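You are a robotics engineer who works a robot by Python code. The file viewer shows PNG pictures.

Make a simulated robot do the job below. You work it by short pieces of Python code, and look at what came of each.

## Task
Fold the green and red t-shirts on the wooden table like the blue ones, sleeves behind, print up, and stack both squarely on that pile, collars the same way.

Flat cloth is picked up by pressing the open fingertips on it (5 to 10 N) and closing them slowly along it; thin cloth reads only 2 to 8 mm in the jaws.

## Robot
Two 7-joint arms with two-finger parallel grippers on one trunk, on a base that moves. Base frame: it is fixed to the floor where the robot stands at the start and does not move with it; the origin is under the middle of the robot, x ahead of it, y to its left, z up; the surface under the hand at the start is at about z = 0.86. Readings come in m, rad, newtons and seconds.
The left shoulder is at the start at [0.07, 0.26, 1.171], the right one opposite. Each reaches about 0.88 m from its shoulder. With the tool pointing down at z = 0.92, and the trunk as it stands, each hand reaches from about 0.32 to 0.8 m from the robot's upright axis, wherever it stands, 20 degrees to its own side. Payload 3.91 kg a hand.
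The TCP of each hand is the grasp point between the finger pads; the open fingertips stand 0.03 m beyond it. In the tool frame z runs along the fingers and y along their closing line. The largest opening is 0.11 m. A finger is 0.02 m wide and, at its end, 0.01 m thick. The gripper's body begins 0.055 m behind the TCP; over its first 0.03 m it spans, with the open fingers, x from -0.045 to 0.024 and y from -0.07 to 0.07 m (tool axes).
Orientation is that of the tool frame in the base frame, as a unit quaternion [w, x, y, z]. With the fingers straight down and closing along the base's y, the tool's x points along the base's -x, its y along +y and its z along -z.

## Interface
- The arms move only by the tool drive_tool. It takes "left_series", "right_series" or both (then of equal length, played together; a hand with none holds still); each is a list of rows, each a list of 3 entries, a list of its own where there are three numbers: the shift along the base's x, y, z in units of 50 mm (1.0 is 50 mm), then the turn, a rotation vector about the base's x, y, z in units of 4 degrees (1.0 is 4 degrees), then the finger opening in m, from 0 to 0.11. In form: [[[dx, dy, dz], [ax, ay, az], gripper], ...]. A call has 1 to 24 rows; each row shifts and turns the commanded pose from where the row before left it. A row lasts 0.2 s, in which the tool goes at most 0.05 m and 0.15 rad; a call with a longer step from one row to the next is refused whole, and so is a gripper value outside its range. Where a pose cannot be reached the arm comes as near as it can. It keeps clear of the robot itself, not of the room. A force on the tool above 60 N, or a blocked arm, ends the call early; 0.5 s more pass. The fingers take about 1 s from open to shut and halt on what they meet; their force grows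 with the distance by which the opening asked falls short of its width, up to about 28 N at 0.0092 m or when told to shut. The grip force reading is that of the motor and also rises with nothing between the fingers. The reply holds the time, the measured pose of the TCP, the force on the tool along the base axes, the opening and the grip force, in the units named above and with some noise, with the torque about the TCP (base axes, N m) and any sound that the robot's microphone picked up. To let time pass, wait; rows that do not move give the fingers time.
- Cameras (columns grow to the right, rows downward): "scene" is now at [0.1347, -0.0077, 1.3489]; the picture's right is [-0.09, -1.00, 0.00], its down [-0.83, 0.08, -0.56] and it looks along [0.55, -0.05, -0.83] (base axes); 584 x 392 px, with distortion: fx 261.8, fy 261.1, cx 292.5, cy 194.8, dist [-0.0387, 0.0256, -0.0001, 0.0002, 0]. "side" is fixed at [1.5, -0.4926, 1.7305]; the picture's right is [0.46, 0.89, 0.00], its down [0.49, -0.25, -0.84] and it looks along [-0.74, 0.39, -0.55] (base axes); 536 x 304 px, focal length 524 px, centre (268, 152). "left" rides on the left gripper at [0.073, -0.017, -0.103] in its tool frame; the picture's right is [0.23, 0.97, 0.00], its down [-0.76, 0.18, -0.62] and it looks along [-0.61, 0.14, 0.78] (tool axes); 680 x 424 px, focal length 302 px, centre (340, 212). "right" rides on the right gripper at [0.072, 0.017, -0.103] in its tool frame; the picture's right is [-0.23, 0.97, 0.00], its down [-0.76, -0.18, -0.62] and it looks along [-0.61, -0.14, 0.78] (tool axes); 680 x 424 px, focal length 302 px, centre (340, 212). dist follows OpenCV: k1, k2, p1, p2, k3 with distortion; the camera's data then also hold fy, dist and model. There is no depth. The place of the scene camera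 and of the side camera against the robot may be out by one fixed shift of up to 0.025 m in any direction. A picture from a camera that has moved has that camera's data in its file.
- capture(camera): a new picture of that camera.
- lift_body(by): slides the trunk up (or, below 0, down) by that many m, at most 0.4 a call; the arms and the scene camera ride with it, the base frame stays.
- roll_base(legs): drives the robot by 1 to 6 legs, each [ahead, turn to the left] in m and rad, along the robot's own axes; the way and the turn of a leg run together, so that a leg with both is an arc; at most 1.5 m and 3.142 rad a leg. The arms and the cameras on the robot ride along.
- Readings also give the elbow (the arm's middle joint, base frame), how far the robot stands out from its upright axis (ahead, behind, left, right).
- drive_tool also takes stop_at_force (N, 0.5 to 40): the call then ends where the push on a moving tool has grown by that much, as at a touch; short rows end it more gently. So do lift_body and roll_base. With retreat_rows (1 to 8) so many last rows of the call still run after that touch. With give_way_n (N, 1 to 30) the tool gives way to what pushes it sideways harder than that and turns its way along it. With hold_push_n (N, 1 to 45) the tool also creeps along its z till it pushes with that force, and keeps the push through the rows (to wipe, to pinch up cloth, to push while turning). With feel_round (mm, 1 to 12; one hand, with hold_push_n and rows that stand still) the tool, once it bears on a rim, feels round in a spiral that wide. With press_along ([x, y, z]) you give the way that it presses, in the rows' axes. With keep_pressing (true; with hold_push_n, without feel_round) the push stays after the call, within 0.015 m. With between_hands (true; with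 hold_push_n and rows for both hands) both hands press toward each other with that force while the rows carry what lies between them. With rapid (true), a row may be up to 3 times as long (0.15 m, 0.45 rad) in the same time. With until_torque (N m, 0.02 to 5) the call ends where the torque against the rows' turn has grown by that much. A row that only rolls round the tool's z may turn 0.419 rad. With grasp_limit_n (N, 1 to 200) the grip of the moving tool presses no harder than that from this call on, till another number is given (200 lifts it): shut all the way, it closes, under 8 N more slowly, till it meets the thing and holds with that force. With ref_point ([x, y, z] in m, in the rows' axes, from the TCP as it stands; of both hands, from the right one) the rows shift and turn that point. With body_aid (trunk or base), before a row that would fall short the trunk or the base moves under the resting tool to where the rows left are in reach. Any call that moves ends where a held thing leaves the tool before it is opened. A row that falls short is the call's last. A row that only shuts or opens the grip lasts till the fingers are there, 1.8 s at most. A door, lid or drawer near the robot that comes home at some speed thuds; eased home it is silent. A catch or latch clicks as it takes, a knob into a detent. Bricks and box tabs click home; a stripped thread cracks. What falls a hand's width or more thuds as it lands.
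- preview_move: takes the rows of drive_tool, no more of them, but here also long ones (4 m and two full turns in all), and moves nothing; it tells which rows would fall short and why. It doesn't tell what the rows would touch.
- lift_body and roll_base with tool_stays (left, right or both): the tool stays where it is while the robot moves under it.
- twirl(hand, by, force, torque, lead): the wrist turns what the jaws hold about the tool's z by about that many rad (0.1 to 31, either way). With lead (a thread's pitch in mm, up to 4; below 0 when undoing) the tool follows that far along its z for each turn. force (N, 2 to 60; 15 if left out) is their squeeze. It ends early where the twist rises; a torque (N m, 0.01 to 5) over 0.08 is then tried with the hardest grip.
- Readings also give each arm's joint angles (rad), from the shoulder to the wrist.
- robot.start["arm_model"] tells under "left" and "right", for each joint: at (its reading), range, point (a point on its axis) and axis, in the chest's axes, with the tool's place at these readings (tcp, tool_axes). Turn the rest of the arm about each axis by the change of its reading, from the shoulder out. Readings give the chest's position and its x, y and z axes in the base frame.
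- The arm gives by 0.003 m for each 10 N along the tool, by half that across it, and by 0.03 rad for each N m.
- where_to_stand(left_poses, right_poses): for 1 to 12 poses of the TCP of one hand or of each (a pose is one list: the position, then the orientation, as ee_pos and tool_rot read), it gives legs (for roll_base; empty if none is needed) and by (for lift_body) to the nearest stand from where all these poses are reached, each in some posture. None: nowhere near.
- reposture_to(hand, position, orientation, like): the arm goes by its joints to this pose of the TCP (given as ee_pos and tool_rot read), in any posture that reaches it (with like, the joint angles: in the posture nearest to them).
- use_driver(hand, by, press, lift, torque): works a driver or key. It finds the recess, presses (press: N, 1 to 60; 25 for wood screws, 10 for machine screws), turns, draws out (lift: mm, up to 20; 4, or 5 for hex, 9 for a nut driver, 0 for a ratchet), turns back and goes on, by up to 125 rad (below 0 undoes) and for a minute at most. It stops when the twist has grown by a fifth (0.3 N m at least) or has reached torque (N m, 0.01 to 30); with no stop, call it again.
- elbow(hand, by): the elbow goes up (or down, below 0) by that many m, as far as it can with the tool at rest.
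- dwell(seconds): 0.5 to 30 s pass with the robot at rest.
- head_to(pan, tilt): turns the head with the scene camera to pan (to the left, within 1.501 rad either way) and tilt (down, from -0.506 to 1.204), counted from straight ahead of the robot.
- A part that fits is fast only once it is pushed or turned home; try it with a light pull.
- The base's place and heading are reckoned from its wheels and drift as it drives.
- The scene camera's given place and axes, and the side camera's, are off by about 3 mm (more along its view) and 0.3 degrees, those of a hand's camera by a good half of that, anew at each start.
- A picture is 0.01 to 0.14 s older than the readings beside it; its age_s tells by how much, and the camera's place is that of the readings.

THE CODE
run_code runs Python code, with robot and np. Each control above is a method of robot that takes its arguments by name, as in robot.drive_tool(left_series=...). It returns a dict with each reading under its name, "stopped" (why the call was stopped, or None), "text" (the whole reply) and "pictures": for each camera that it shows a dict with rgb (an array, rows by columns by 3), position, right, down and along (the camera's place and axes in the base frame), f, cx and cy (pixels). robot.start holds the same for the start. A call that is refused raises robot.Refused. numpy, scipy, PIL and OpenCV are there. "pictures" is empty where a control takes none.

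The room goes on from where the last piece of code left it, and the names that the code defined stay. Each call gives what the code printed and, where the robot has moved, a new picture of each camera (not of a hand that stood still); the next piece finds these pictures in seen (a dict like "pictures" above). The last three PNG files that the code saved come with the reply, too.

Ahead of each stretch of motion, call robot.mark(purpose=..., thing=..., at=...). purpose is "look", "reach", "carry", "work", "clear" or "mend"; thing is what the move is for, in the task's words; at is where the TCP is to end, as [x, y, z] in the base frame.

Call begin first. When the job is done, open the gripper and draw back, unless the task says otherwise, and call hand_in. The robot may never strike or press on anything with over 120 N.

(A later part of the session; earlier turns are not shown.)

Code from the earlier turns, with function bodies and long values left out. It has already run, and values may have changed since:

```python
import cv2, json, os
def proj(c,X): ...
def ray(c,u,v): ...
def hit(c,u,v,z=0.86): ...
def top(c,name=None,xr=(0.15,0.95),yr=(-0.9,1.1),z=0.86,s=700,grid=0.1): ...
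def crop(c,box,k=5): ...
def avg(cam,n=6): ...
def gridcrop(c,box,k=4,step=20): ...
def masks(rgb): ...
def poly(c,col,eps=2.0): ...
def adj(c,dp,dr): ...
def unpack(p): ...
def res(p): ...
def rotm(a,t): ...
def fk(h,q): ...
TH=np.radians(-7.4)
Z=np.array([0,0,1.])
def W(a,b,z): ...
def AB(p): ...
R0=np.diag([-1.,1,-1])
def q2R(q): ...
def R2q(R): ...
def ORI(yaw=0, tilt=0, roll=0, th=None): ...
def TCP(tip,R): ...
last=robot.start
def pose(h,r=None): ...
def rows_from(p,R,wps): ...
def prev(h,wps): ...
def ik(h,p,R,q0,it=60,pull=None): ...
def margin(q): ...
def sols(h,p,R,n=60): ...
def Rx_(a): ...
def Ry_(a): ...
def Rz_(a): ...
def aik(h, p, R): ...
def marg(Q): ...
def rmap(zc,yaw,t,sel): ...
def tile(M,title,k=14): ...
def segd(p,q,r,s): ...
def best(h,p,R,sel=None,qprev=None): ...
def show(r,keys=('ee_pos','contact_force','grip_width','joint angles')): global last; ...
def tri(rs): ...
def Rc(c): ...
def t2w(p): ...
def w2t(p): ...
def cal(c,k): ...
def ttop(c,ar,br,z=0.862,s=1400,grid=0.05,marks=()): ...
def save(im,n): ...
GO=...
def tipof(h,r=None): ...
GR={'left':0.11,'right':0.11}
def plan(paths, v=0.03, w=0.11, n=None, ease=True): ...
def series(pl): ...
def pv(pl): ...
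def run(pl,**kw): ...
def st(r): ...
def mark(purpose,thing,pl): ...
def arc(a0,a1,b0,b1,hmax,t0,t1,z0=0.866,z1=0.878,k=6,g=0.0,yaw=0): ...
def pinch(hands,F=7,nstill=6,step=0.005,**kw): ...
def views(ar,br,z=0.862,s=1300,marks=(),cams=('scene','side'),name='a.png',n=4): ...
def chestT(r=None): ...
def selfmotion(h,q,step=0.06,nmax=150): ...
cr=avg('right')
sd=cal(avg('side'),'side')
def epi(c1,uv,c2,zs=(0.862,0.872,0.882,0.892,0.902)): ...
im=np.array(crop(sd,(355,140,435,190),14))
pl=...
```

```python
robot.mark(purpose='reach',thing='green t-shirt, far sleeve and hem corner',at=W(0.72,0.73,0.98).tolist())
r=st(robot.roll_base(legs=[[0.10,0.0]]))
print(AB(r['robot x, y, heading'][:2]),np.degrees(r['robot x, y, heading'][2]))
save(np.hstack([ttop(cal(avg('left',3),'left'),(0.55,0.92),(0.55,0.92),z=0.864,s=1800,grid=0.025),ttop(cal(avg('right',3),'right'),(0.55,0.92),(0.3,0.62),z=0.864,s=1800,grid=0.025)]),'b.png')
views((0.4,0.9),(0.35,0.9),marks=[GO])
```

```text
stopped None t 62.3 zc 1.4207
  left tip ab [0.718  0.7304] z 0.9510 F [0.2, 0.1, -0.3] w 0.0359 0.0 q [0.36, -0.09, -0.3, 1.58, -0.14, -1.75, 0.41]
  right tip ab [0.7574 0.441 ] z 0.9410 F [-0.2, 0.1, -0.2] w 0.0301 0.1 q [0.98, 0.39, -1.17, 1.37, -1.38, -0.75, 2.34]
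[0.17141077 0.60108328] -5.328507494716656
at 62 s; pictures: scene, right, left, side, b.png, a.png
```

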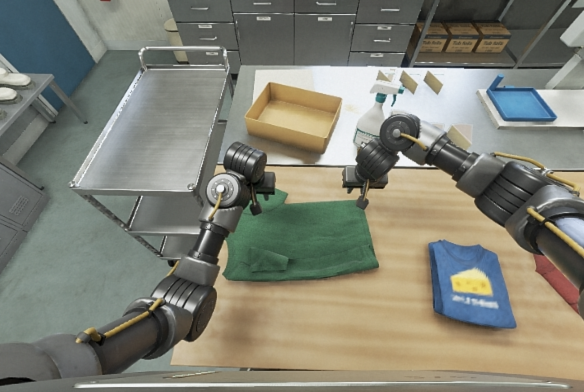

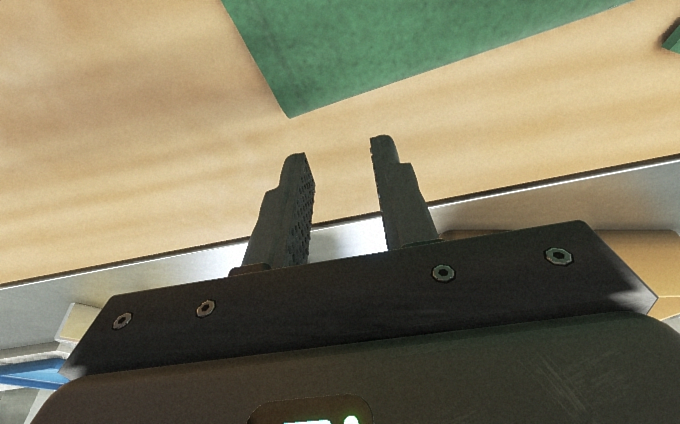

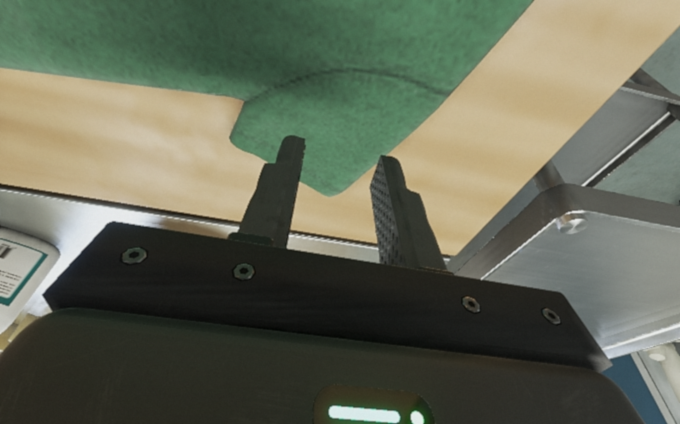

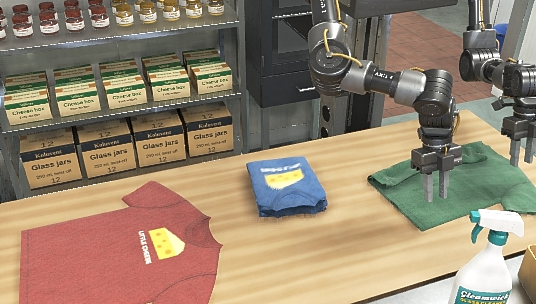

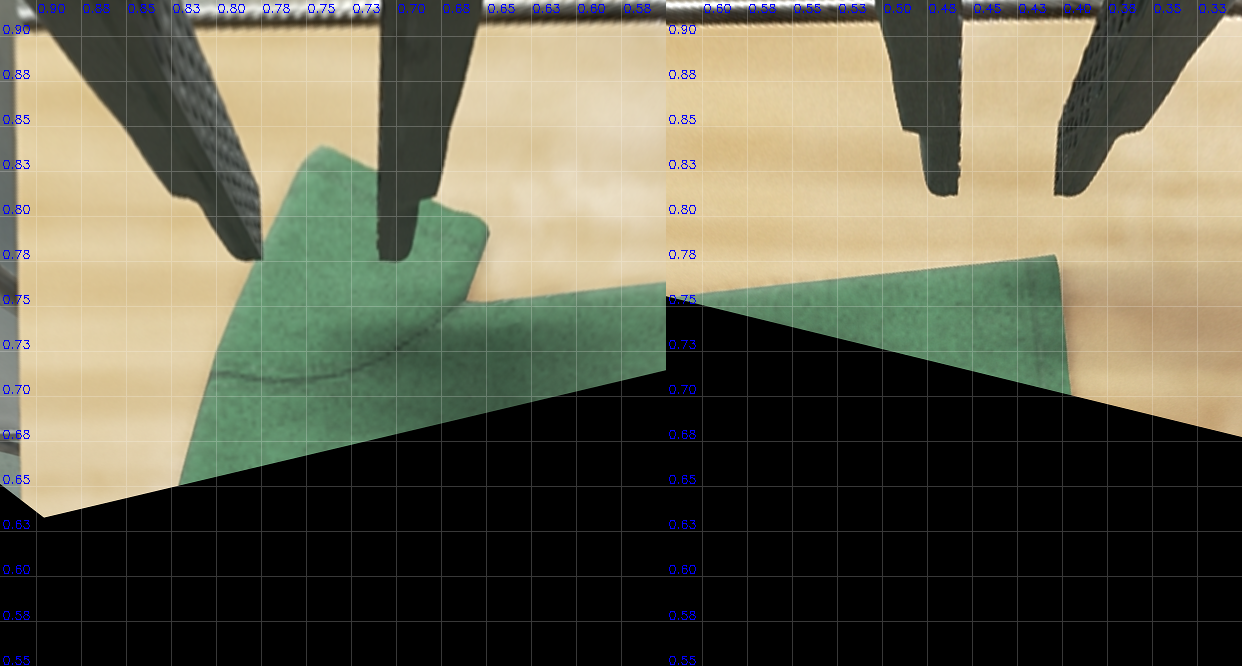

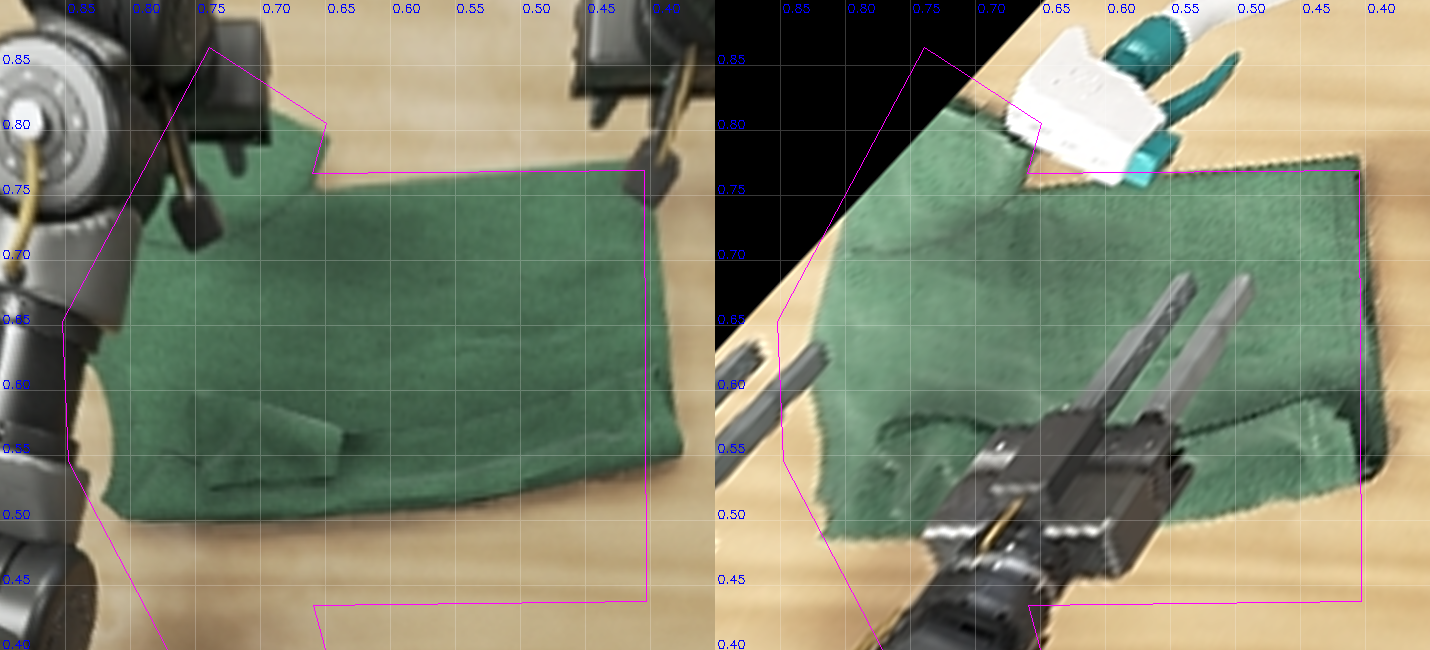

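```python
Y=6
gl=[(W(0.79,0.727,0.915),ORI(Y,4),0.032),(W(0.805,0.726,0.876),ORI(Y,0),0.032)]
gr=[(W(0.759,0.432,0.905),ORI(Y,0),0.03),(W(0.759,0.430,0.876),ORI(Y,-8),0.03)]
fl=[(W(0.79,0.725,0.90),ORI(Y,8),0),(W(0.74,0.72,0.93),ORI(Y,22),0),(W(0.675,0.714,0.935),ORI(Y,38),0),(W(0.625,0.709,0.915),ORI(Y,50),0)]
fr=[(W(0.753,0.429,0.88),ORI(Y,2),0),(W(0.733,0.425,0.893),ORI(Y,20),0),(W(0.705,0.421,0.897),ORI(Y,40),0),(W(0.685,0.419,0.892),ORI(Y,55),0)]
print(pv(plan({'left':gl+fl,'right':gr+fr},v=0.02)))
pl=plan({'left':gl,'right':gr});print(pv(pl))
```

```text
every row is in reach
every row is in reach
at 62 s; pictures: scene, side
```

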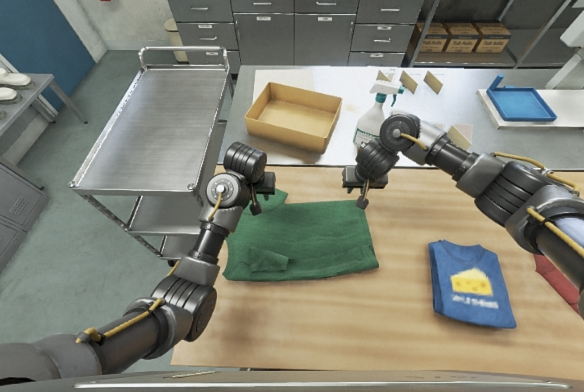

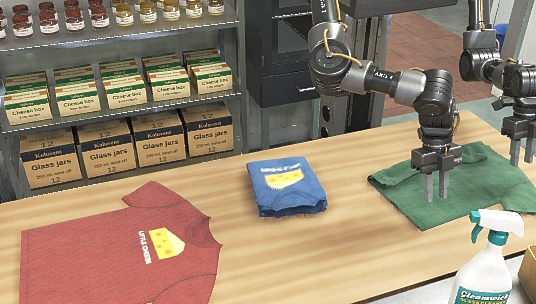

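```python
mark('reach','green t-shirt, far sleeve and hem corner',pl)
r=run(pl)
r=pinch(['left','right'],nstill=5,step=0.008)
```

```text
stopped None t 64.2 zc 1.4209
  left tip ab [0.806 0.726] z 0.8754 F [0.0, 0.2, 0.2] w 0.0328 0.1 q [0.79, -0.18, -0.19, 0.59, -0.08, -1.39, 0.4]
  right tip ab [0.7597 0.4301] z 0.8753 F [0.0, -0.2, 0.0] w 0.0301 0.1 q [1.16, -0.05, -1.79, 0.23, -1.27, 0.12, 1.83]
stopped None t 67.0 zc 1.4209
  left tip ab [0.8063 0.7253] z 0.8623 F [-1.2, -0.6, 7.8] w 0.0035 27.5 q [0.84, -0.19, -0.2, 0.44, -0.06, -1.29, 0.4]
  right tip ab [0.76   0.4304] z 0.8630 F [-0.1, 0.1, 6.9] w 0.0022 27.9 q [1.16, -0.07, -2.08, 0.27, -1.16, 0.36, 1.99]
at 67 s; pictures: scene, right, left, side
```

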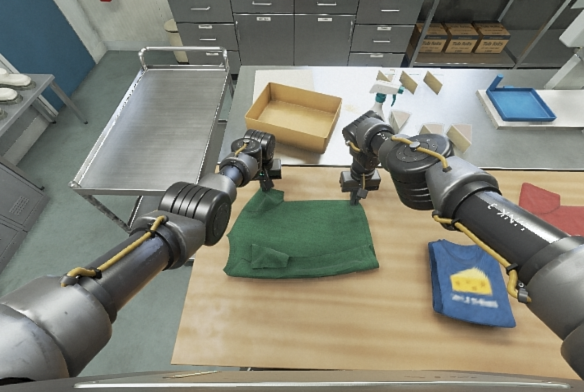

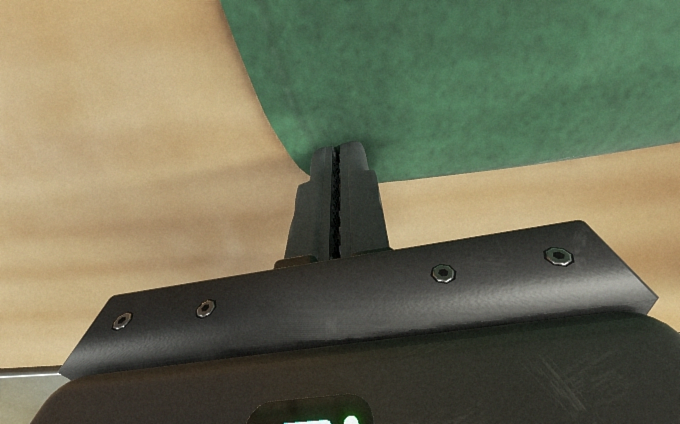

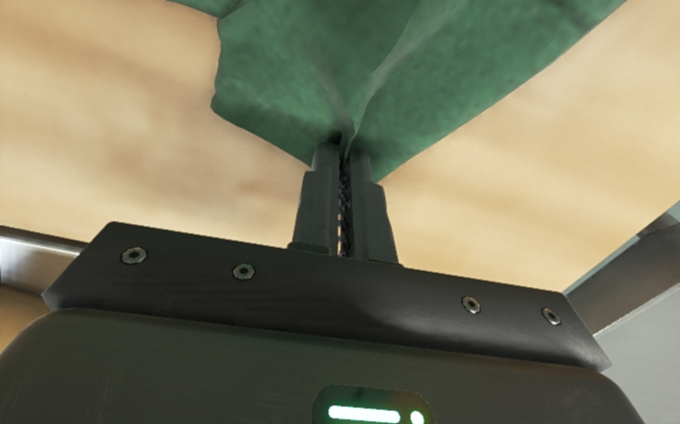

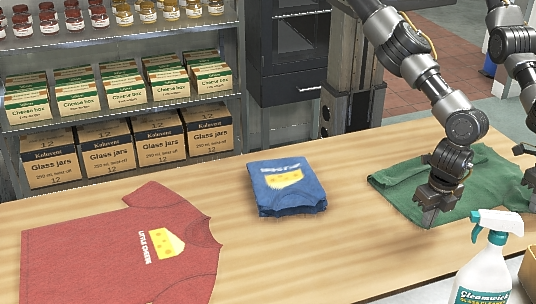

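```python
pl=plan({'left':fl[:3],'right':fr[:3]},v=0.02,w=0.09);print(pv(pl))
mark('work','green t-shirt, fold far side',pl)
r=run(pl)
views((0.4,0.9),(0.35,0.9))
crop(avg('side'),(345,110,536,250),6).save('b.png')
```

```text
every row is in reach
stopped None t 70.6 zc 1.4199
  left tip ab [0.6746 0.7152] z 0.9311 F [1.7, 0.0, -1.8] w 0.0035 27.6 q [0.54, 0.39, -1.34, 1.83, 0.35, -1.45, 1.06]
  right tip ab [0.7043 0.4211] z 0.8943 F [0.2, 0.3, -0.1] w 0.002 27.8 q [1.06, 0.61, -2.0, 1.79, -0.18, -1.05, 2.04]
at 71 s; pictures: scene, right, left, side, a.png, b.png
```

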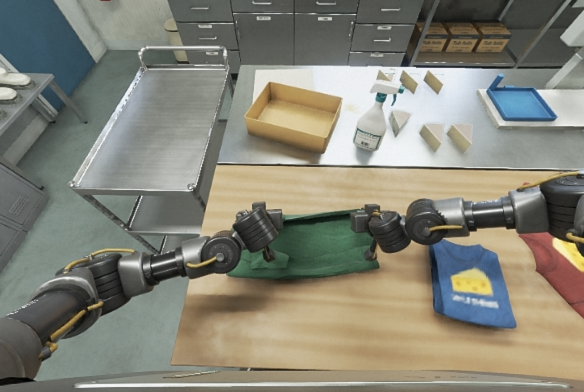

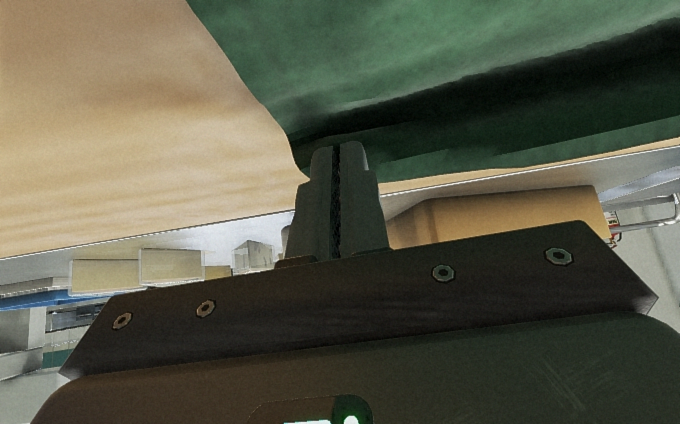

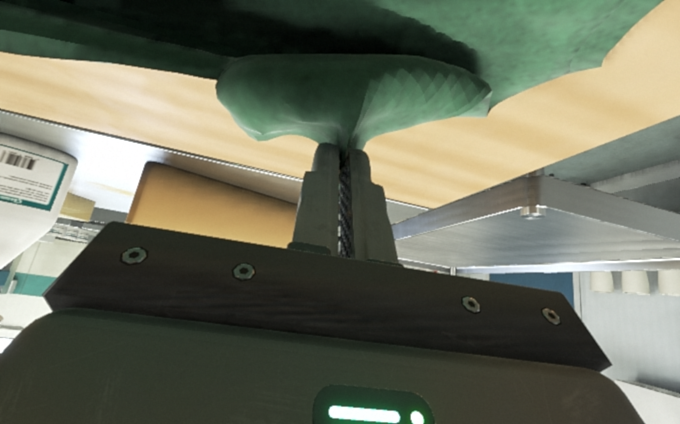

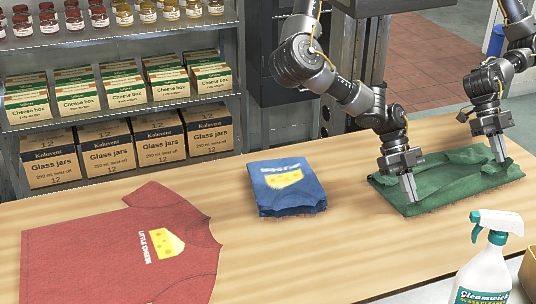

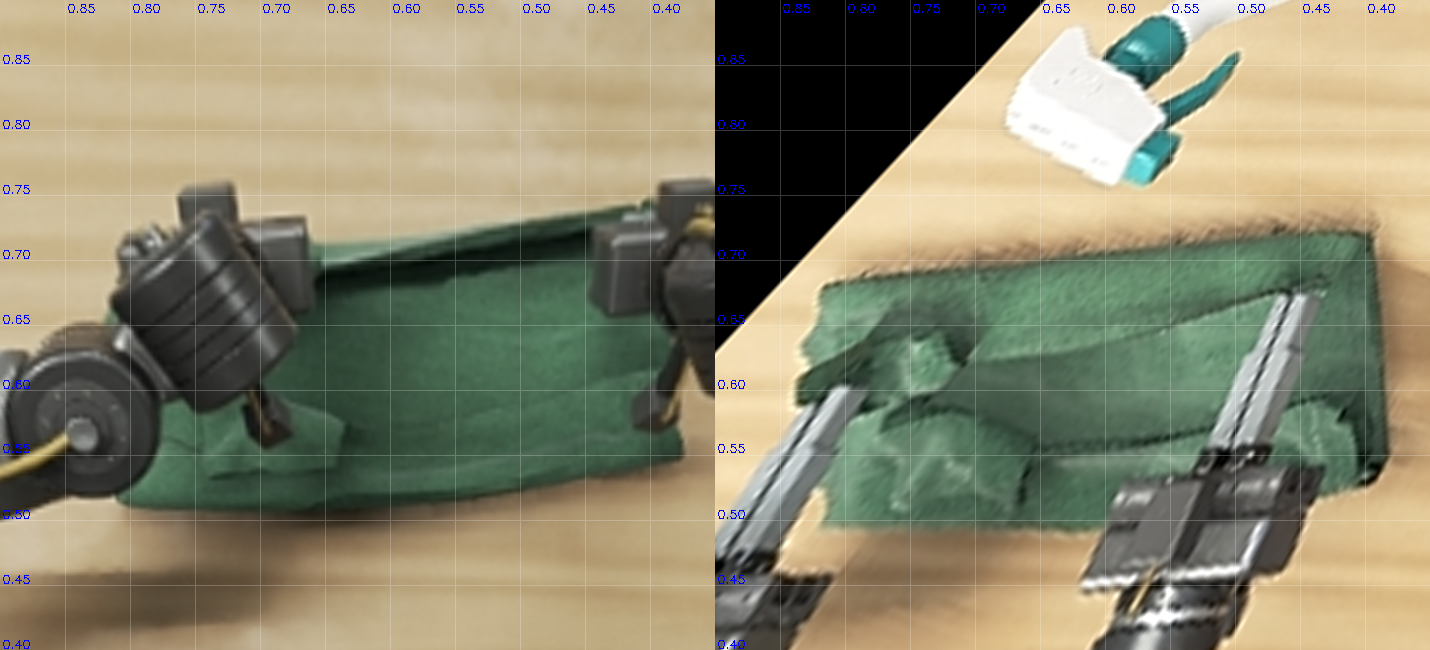

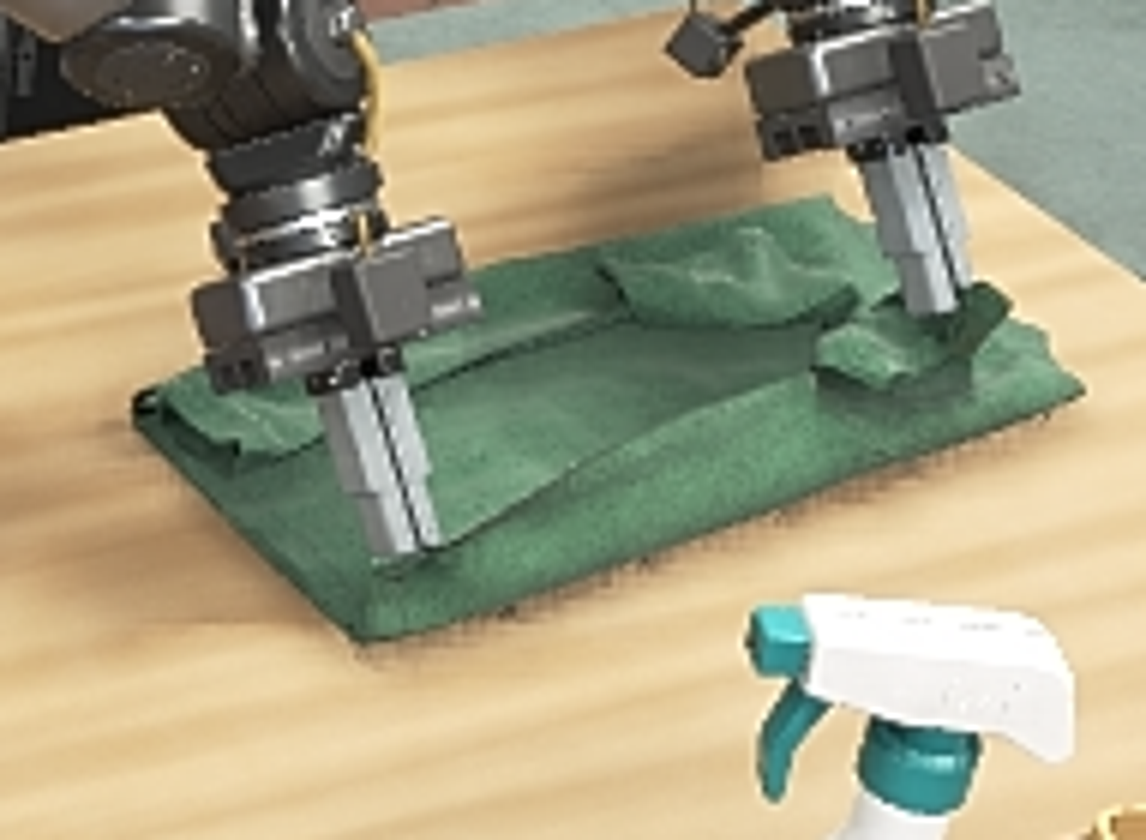

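```python
pl=plan({'left':[(W(0.64,0.712,0.922),ORI(Y,45),0),(W(0.605,0.709,0.90),ORI(Y,50),0)],'right':[(W(0.682,0.418,0.888),ORI(Y,44),0),(W(0.664,0.415,0.880),ORI(Y,46),0)]},v=0.016,w=0.09);print(pv(pl))
mark('work','green t-shirt, fold far side',pl)
r=run(pl)
views((0.4,0.9),(0.35,0.9))
crop(avg('side'),(345,110,536,250),6).save('b.png')
```

```text
every row is in reach
stopped None t 72.3 zc 1.4214
  left tip ab [0.6049 0.7086] z 0.9002 F [2.4, -0.2, -2.1] w 0.0035 28.8 q [1.06, 0.15, -2.49, 1.84, 0.6, -1.63, 1.92]
  right tip ab [0.6647 0.4154] z 0.8808 F [0.0, 0.7, -0.1] w 0.002 28.3 q [1.01, 0.56, -2.32, 1.82, 0.61, -1.14, 1.58]
at 72 s; pictures: scene, right, left, side, a.png, b.png
```

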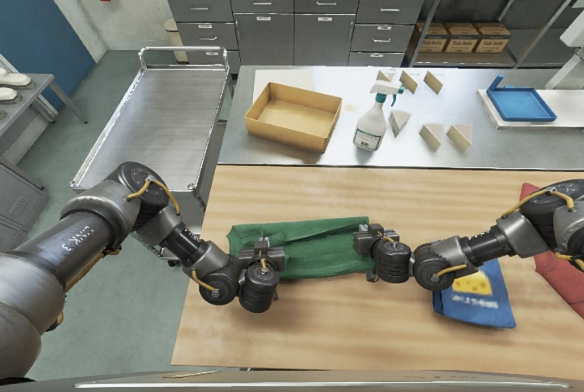

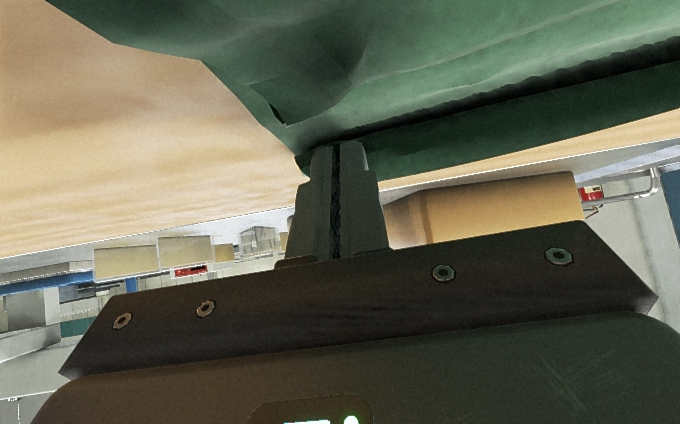

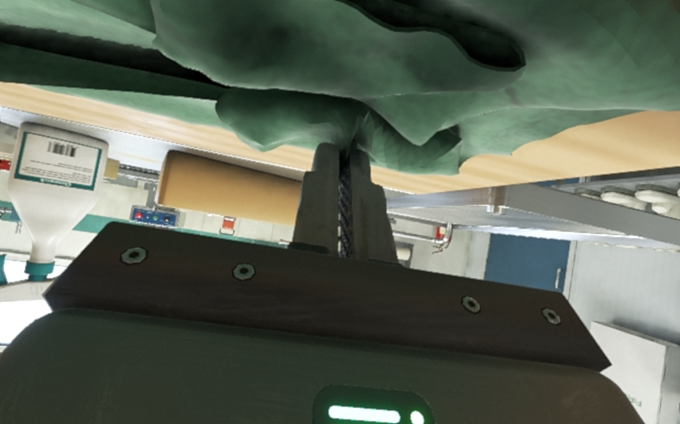

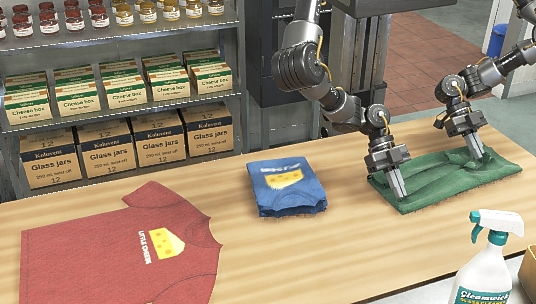

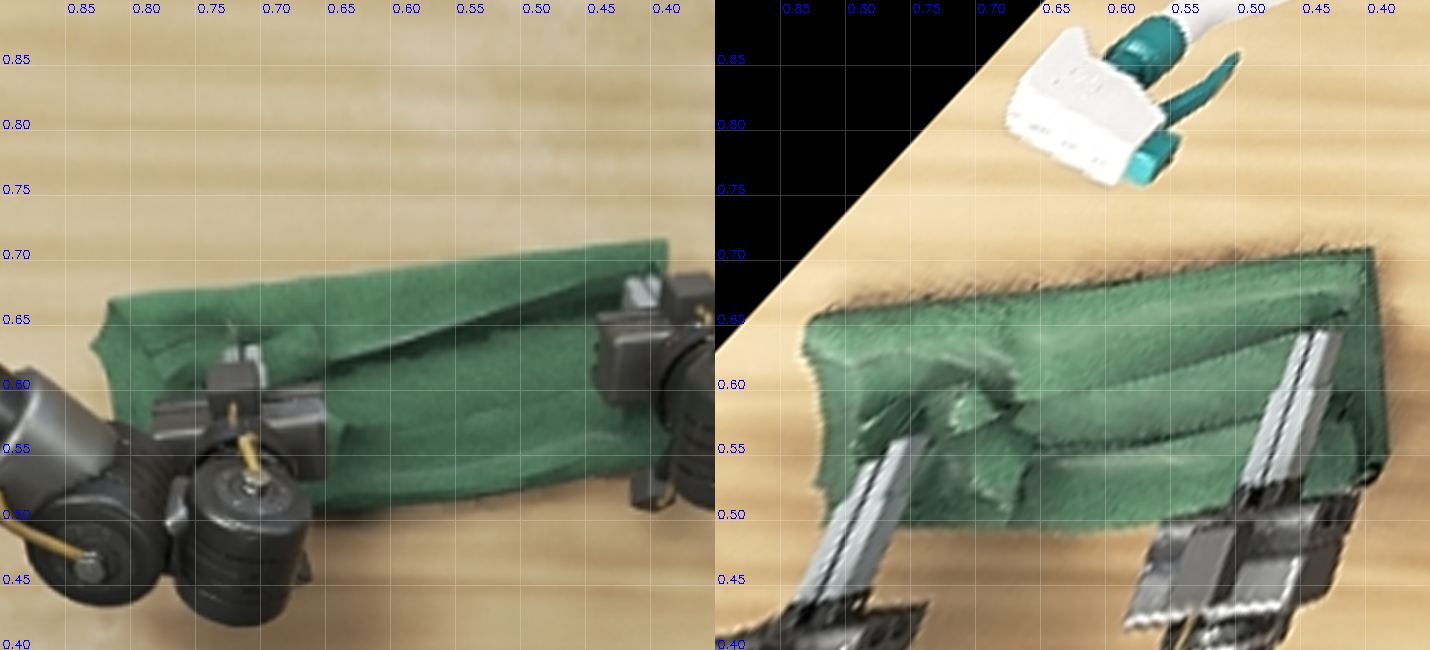

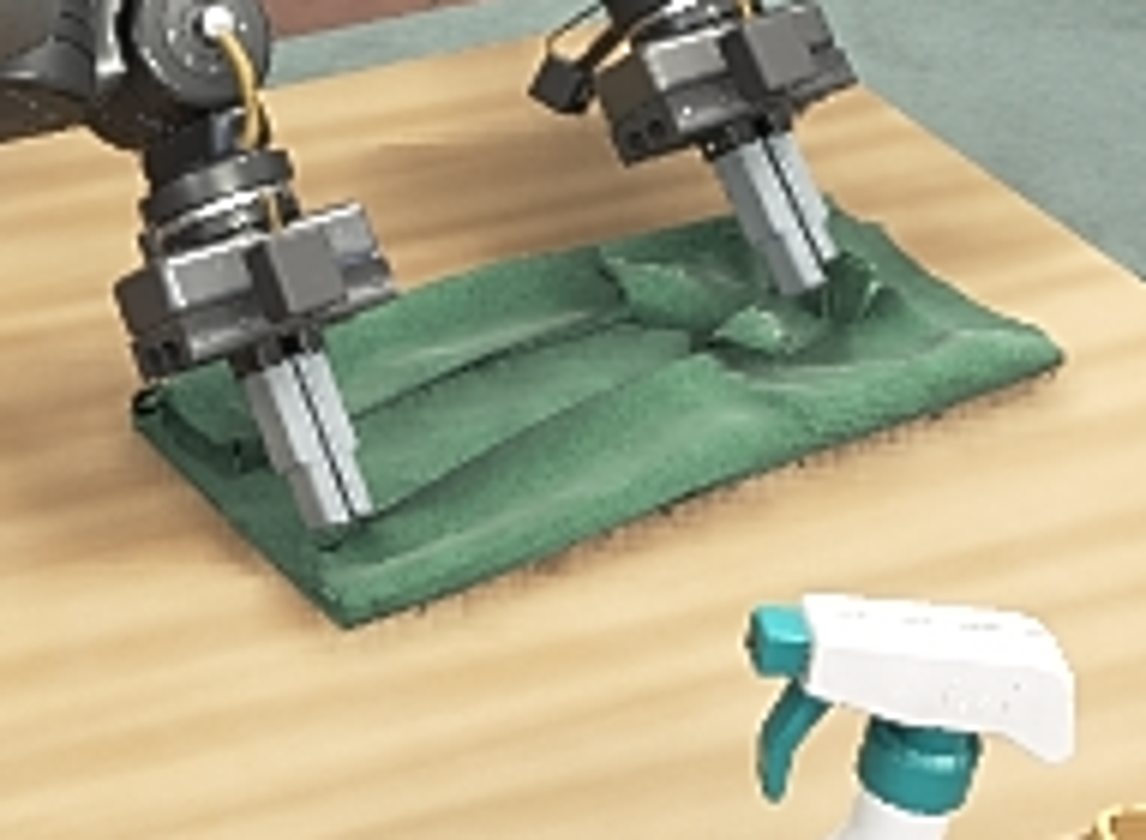

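```python
pl=plan({'left':[(W(0.602,0.709,0.90),ORI(Y,50),0.025),(W(0.585,0.707,0.912),ORI(Y,46),0.032),(W(0.575,0.707,0.96),ORI(Y,30),0.032)],'right':[(W(0.662,0.415,0.880),ORI(Y,46),0.02),(W(0.648,0.413,0.892),ORI(Y,42),0.03),(W(0.62,0.40,0.95),ORI(Y,25),0.03)]},v=0.02,w=0.09);print(pv(pl))
mark('clear','green t-shirt',pl)
r=run(pl)
views((0.4,0.9),(0.35,0.9))
crop(avg('side'),(345,110,536,250),6).save('b.png')
```

```text
every row is in reach
stopped None t 74.5 zc 1.4203
  left tip ab [0.5747 0.7074] z 0.9601 F [1.1, 0.0, -1.2] w 0.0319 0.0 q [0.66, 0.42, -1.66, 2.11, 0.61, -1.75, 1.1]
  right tip ab [0.6206 0.4002] z 0.9500 F [0.0, -0.1, -0.3] w 0.0299 0.2 q [0.87, 0.65, -1.38, 2.09, -1.43, -1.01, 2.76]
at 74 s; pictures: scene, right, left, side, a.png, b.png
```

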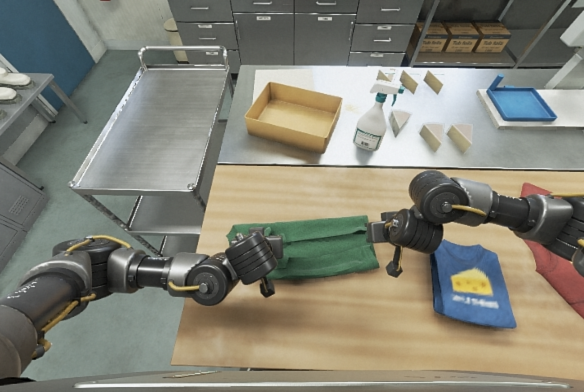

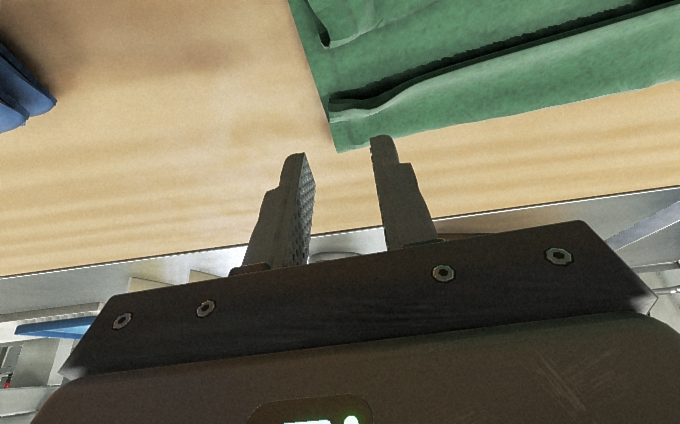

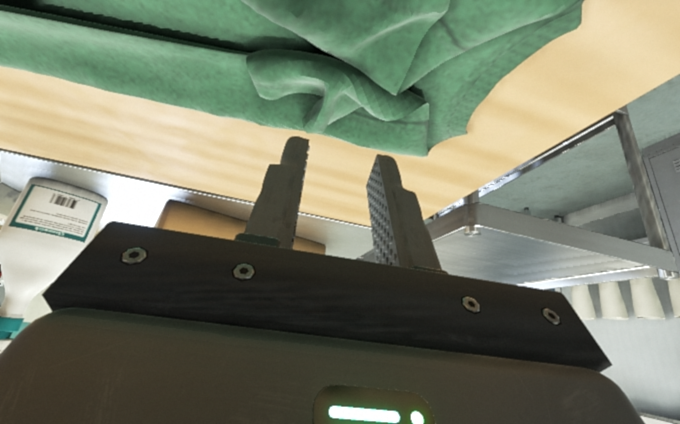

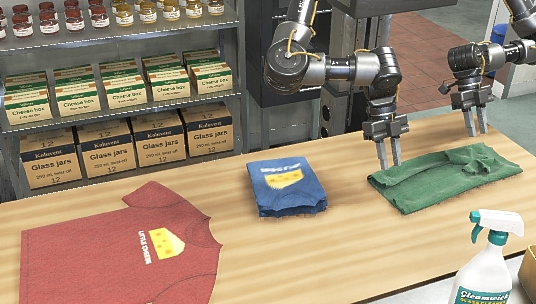

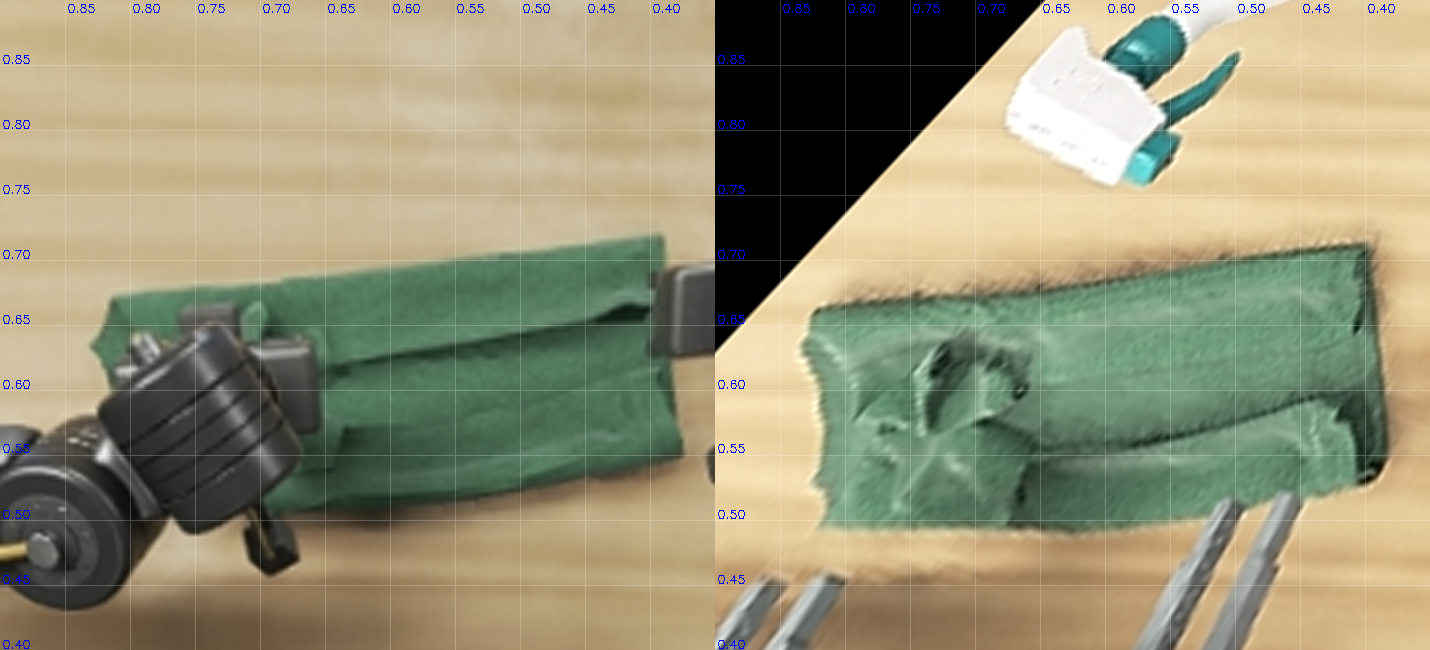

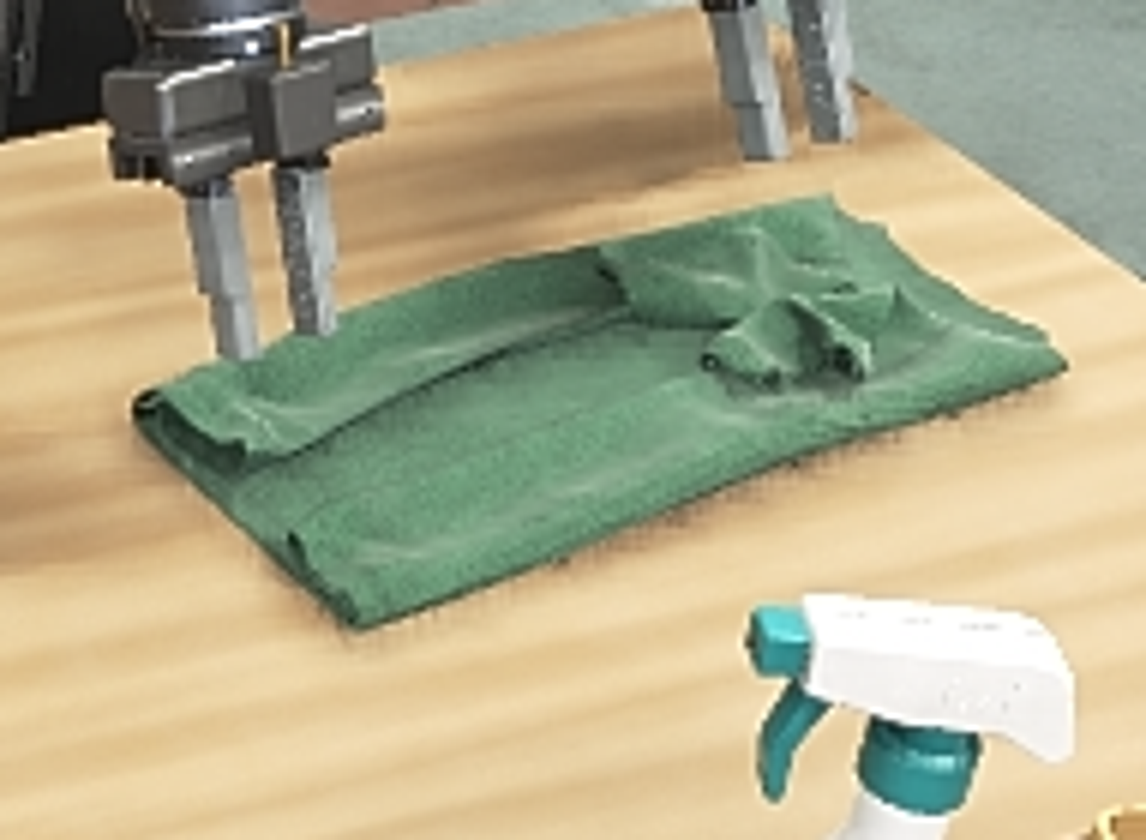

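```python
q7g=np.linspace(-3.0,3.0,101); q6g=np.linspace(-2.0,2.0,161)
A76=Rz_(-q7g)[:,None]@Ry_(q6g)[None]
def chain(h,Q):
    Q=np.atleast_2d(Q);G3=Ry_(-Q[:,0])@Rx_(Q[:,1])@Rz_(Q[:,2]);S=np.array([0.07,0.26,0])
    E=S+G3@np.array([0.031,0,-0.378]);G4=G3@Ry_(-Q[:,3]);P5=E+G4@np.array([-0.031,0,-0.232]);G5=G4@Rx_(Q[:,4]);P6=P5+G5@np.array([0,0,-0.078])
    G=G5@Ry_(-Q[:,5])@Rz_(Q[:,6]);T=P6+G@np.array([0,0,-0.19]);R=G@R0
    pts=[S+(E-S)*f for f in (0.5,0.75,1)]+[E+(P5-E)*f for f in (0.33,0.66,1)]+[P6,P6+(T-P6)*0.3]
    rad=[.055,.055,.06,.05,.045,.048,.055,.048]
    for l,rr in [((-0.01,0.04,-0.078),.037),((-0.01,-0.04,-0.078),.037),((-0.01,0,-0.078),.04),((0.075,-0.017,-0.11),.025),((0,0,-0.03),.02),((0,0,0.01),.015)]:
        pts.append(T+R@np.array(l));rad.append(rr)
    pts=np.stack(pts,1)
    if h=='right': pts=pts*[1,-1,1]
    return pts,np.array(rad)
def bodyclear(pts,rad):
    def box(lo,hi): return np.linalg.norm(np.maximum(np.maximum(lo-pts,pts-hi),0),axis=-1)-rad
    return np.minimum(box(np.array([-.15,-.14,-.13]),np.array([.145,.14,.25])),box(np.array([-.2,-.10,-1.4]),np.array([.10,.10,0]))).min(-1)
for h,q in [('right',[0.22,-0.16,0.08,1.6,-0.46,-1.96,0.45]),('left',[0.49,-0.16,-0.21,1.16,-0.01,-1.84,0.23])]:
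    print(bodyclear(*chain(h,np.array(q))))
def cand(h,tip,R,base,zc=1.42,nmax=40):
    Rb=rotm(Z,TH+np.radians(base[2]));o=W(base[0],base[1],zc)
    Q,E=aik(h,Rb.T@(TCP(tip,R)-o),Rb.T@R)
    k=Q[:,1]<1.57;Q=Q[k]
    if len(Q)==0: return Q
    pts,rad=chain(h,Q);k=(bodyclear(pts,rad)>0.015)&((pts[:,:8,2]-rad[:8]).min(1)+zc>0.92)&(marg(Q)>0.04);Q=Q[k]
    return Q[::max(1,len(Q)//nmax)]
def pair(tl,Rl,tr,Rr,base,zc=1.42):
    QL=cand('left',tl,Rl,base,zc);QR=cand('right',tr,Rr,base,zc)
    if len(QL)==0 or len(QR)==0: return None,len(QL),len(QR)
    pl_,rl=chain('left',QL);pr,rr=chain('right',QR)
    D=(np.linalg.norm(pl_[:,None,:,None]-pr[None,:,None,:],axis=-1)-rl[:,None]-rr[None,:]).min((2,3))
    sc=np.minimum(np.minimum(marg(QL)[:,None],marg(QR)[None,:]),D*10)
    i,j=np.unravel_index(sc.argmax(),sc.shape);return sc[i,j],QL[i],QR[j],D[i,j]
def OS(yaw,lean,splay=0,sy=5.5):
    # strip frame: lean>0 body leans to +s (left); splay>0 body leans to +t (far); yaw about own axis
    return rotm(Z,TH+np.radians(sy))@rotm([1,0,0],-np.radians(lean))@rotm([0,1,0],np.radians(splay))@rotm(Z,np.radians(yaw))@R0
B0=(0.171,0.601)
for nm,F,Nn,leans in [('collar',W(0.650,0.812,0.866),W(0.522,0.80,0.866),[(30,30),(30,10),(30,0),(30,-20),(15,-20),(0,0)]),('apex',W(0.675,0.61,1.02),W(0.54,0.60,1.02),[(0,0),(20,-20),(10,-30),(-20,-40)]),('hem',W(0.697,0.412,0.89),W(0.56,0.40,0.89),[(-45,-45),(-30,-45),(-15,-45),(0,-45),(0,0)])]:
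    for ll,lr in leans:
        out=[]
        for psi in [-40,-25,-10,2,15,30,45]:
            b_=-9;arg=None
            for yl in (90,-90):
                for yr in (90,-90):
                    x=pair(F,OS(yl,ll,0),Nn,OS(yr,lr,-15),(*B0,psi))
                    if x[0] is not None and x[0]>b_: b_=x[0];arg=(yl,yr)
            out.append('   --  ' if arg is None else '%.2f%s%s '%(b_,'+-'[arg[0]<0],'+-'[arg[1]<0]))
        print(nm,ll,lr,*out)
```

```text
[0.04840935]
[0.03945198]
collar 30 30    --      --      --      --      --      --      --  
collar 30 10    --      --      --      --      --   0.18+-     --  
collar 30 0    --      --      --      --   0.24+-  0.29+-     --  
collar 30 -20    --      --      --   0.27+-  0.45+-  0.29++     --  
collar 15 -20    --      --      --   0.27+-  0.42+-  0.20--     --  
collar 0 0    --      --      --      --   0.07-+  0.07-+     --  
apex 0 0    --      --   0.11+-  0.14-+     --      --      --  
apex 20 -20    --   0.27+-  0.43+-  0.28++  0.11++     --      --  
apex 10 -30 0.15++  0.42+-  0.43+-  0.27+-  0.10+-     --      --  
apex -20 -40 0.24+-  0.26+-  0.22+-     --      --      --      --  
hem -45 -45    --      --      --      --      --      --      --  
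hem -30 -45 0.20+-     --      --      --      --      --      --  
hem -15 -45 0.33+-  0.16-+     --      --      --      --      --  
hem 0 -45 0.45++  0.35++     --      --      --      --      --  
hem 0 0 0.16-+  0.16-+     --      --      --      --      --
at 74 s; pictures: none, as the robot has not moved
```

```python
robot.mark(purpose='reach',thing='green t-shirt, both ends',at=W(0.52,0.57,0.99).tolist())
r=st(robot.roll_base(legs=[[-0.07,np.radians(-22)]]))
def basepose():
    b=last['robot x, y, heading'];return np.r_[AB(b[:2]),np.degrees(b[2]-TH)]
print(basepose())
views((0.3,0.85),(0.2,0.9),s=1050)
```

```text
stopped None t 76.8 zc 1.4203
  left tip ab [0.5205 0.5603] z 0.9594 F [1.2, -0.2, -1.4] w 0.0319 0.1 q [0.66, 0.42, -1.66, 2.11, 0.6, -1.75, 1.11]
  right tip ab [0.4502 0.2576] z 0.9494 F [0.2, -0.2, -0.1] w 0.0299 0.1 q [0.88, 0.65, -1.39, 2.08, -1.43, -1.01, 2.75]
[  0.10542202   0.60915142 -19.29983325]
at 77 s; pictures: scene, right, left, side, a.png
```

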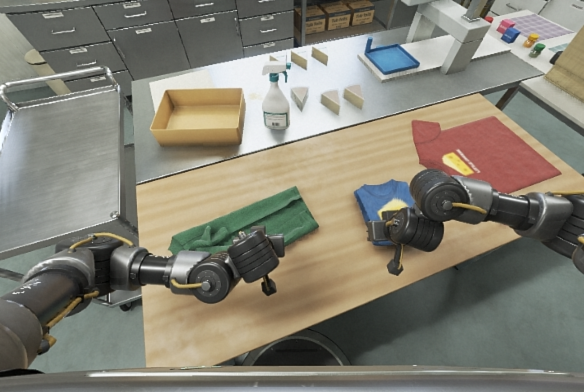

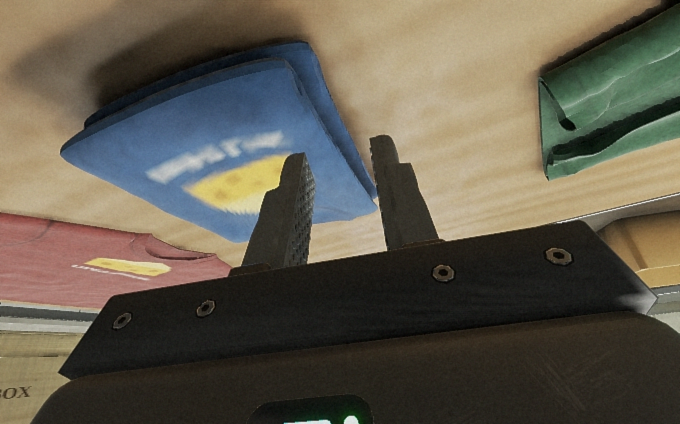

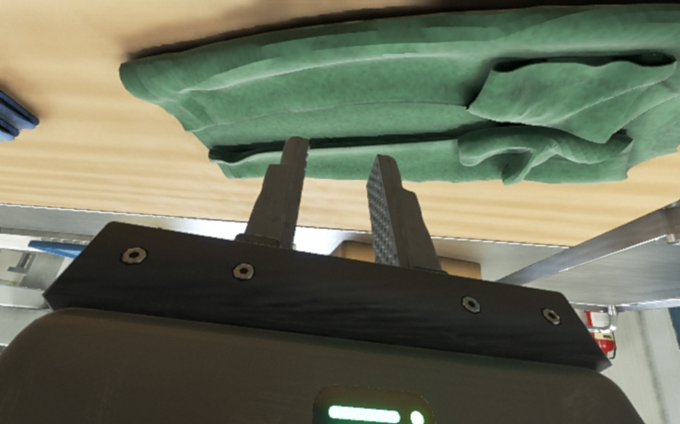

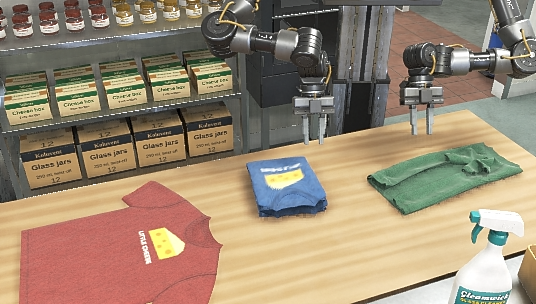

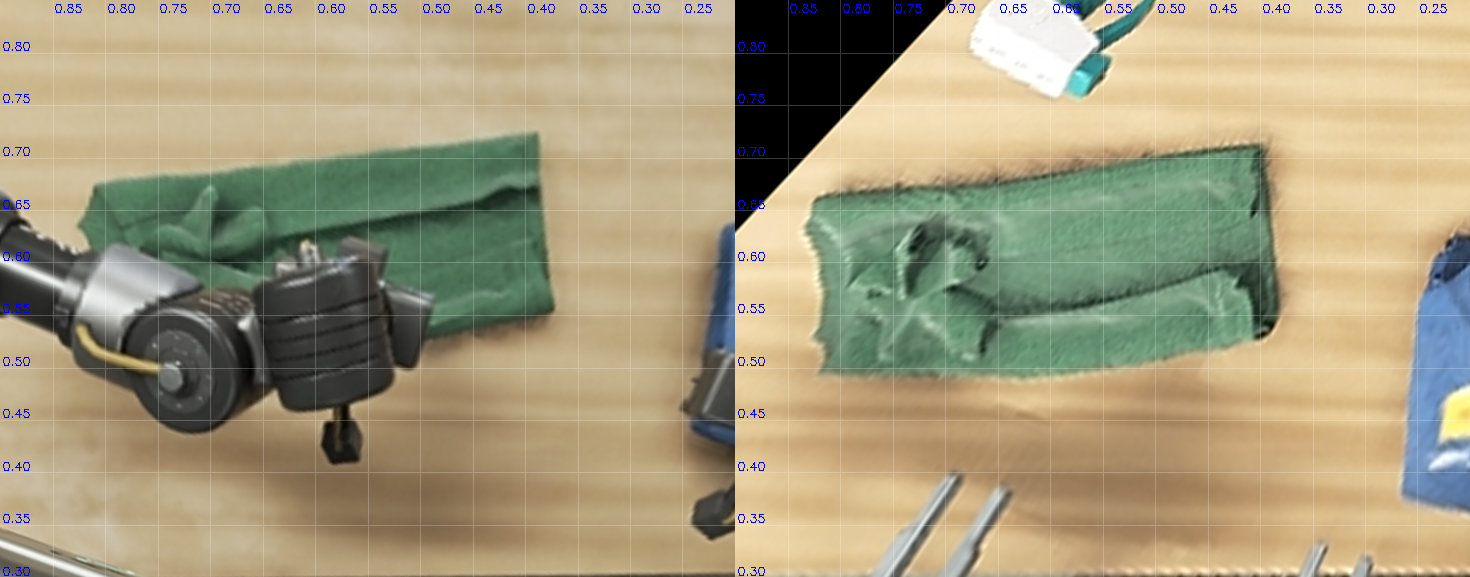

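```python
def OR(head,tilt,spin=0,roll=0):
    return rotm(Z,TH+np.radians(head))@rotm([0,1,0],-np.radians(tilt))@rotm([1,0,0],np.radians(roll))@rotm(Z,np.radians(spin))@R0
def d2(ang): return np.array([np.cos(np.radians(ang)),np.sin(np.radians(ang))])
def Wp(p,z): return W(p[0],p[1],z)
bp=basepose()
c0=np.array([0.585,0.790]);h0=np.array([0.640,0.425]);Ls=np.linalg.norm(h0-c0);ang0=np.degrees(np.arctan2(*(h0-c0)[::-1]));print(Ls,ang0)
m0=(c0+h0)/2;ang1=-18;m1=bp[:2]+d2(bp[2])*(0.315+Ls/2)
def swing(z,k=8,sl=(-25,39),sr=(-35,29)):
    l=[];r_=[]
    for i in range(0,k+1):
        f=i/k;an=ang0+(ang1-ang0)*f;m=m0+(m1-m0)*f;hl=Ls/2+0.001*f
        l.append((Wp(m-d2(an)*hl,z),OR(-25,18,sl[0]+(sl[1]-sl[0])*f),0.004));r_.append((Wp(m+d2(an)*hl,z+0.001),OR(-5,24,sr[0]+(sr[1]-sr[0])*f),0.004))
    return l,r_
for sl,sr in [((-25,39),(-35,29)),((-50,14),(-10,54)),((-65,-1),(0,64))]:
    l,r_=swing(0.867,sl=sl,sr=sr)
    up=lambda w,dz:(w[0]+[0,0,dz],w[1],w[2])
    print(sl,sr,pv(plan({'left':[up(l[0],0.06)]+l,'right':[up(r_[0],0.06)]+r_})))
print(AB(l[-1][0]),AB(r_[-1][0]))
```

```text
0.3691205765058351 -81.43085812016236
(-25, 39) (-35, 29) every row is in reach
(-50, 14) (-10, 54) every row is in reach
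(-65, -1) (0, 64) every row is in reach
[0.40042966 0.5013822 ] [0.7533863  0.38669964]
at 77 s; pictures: scene, side
```

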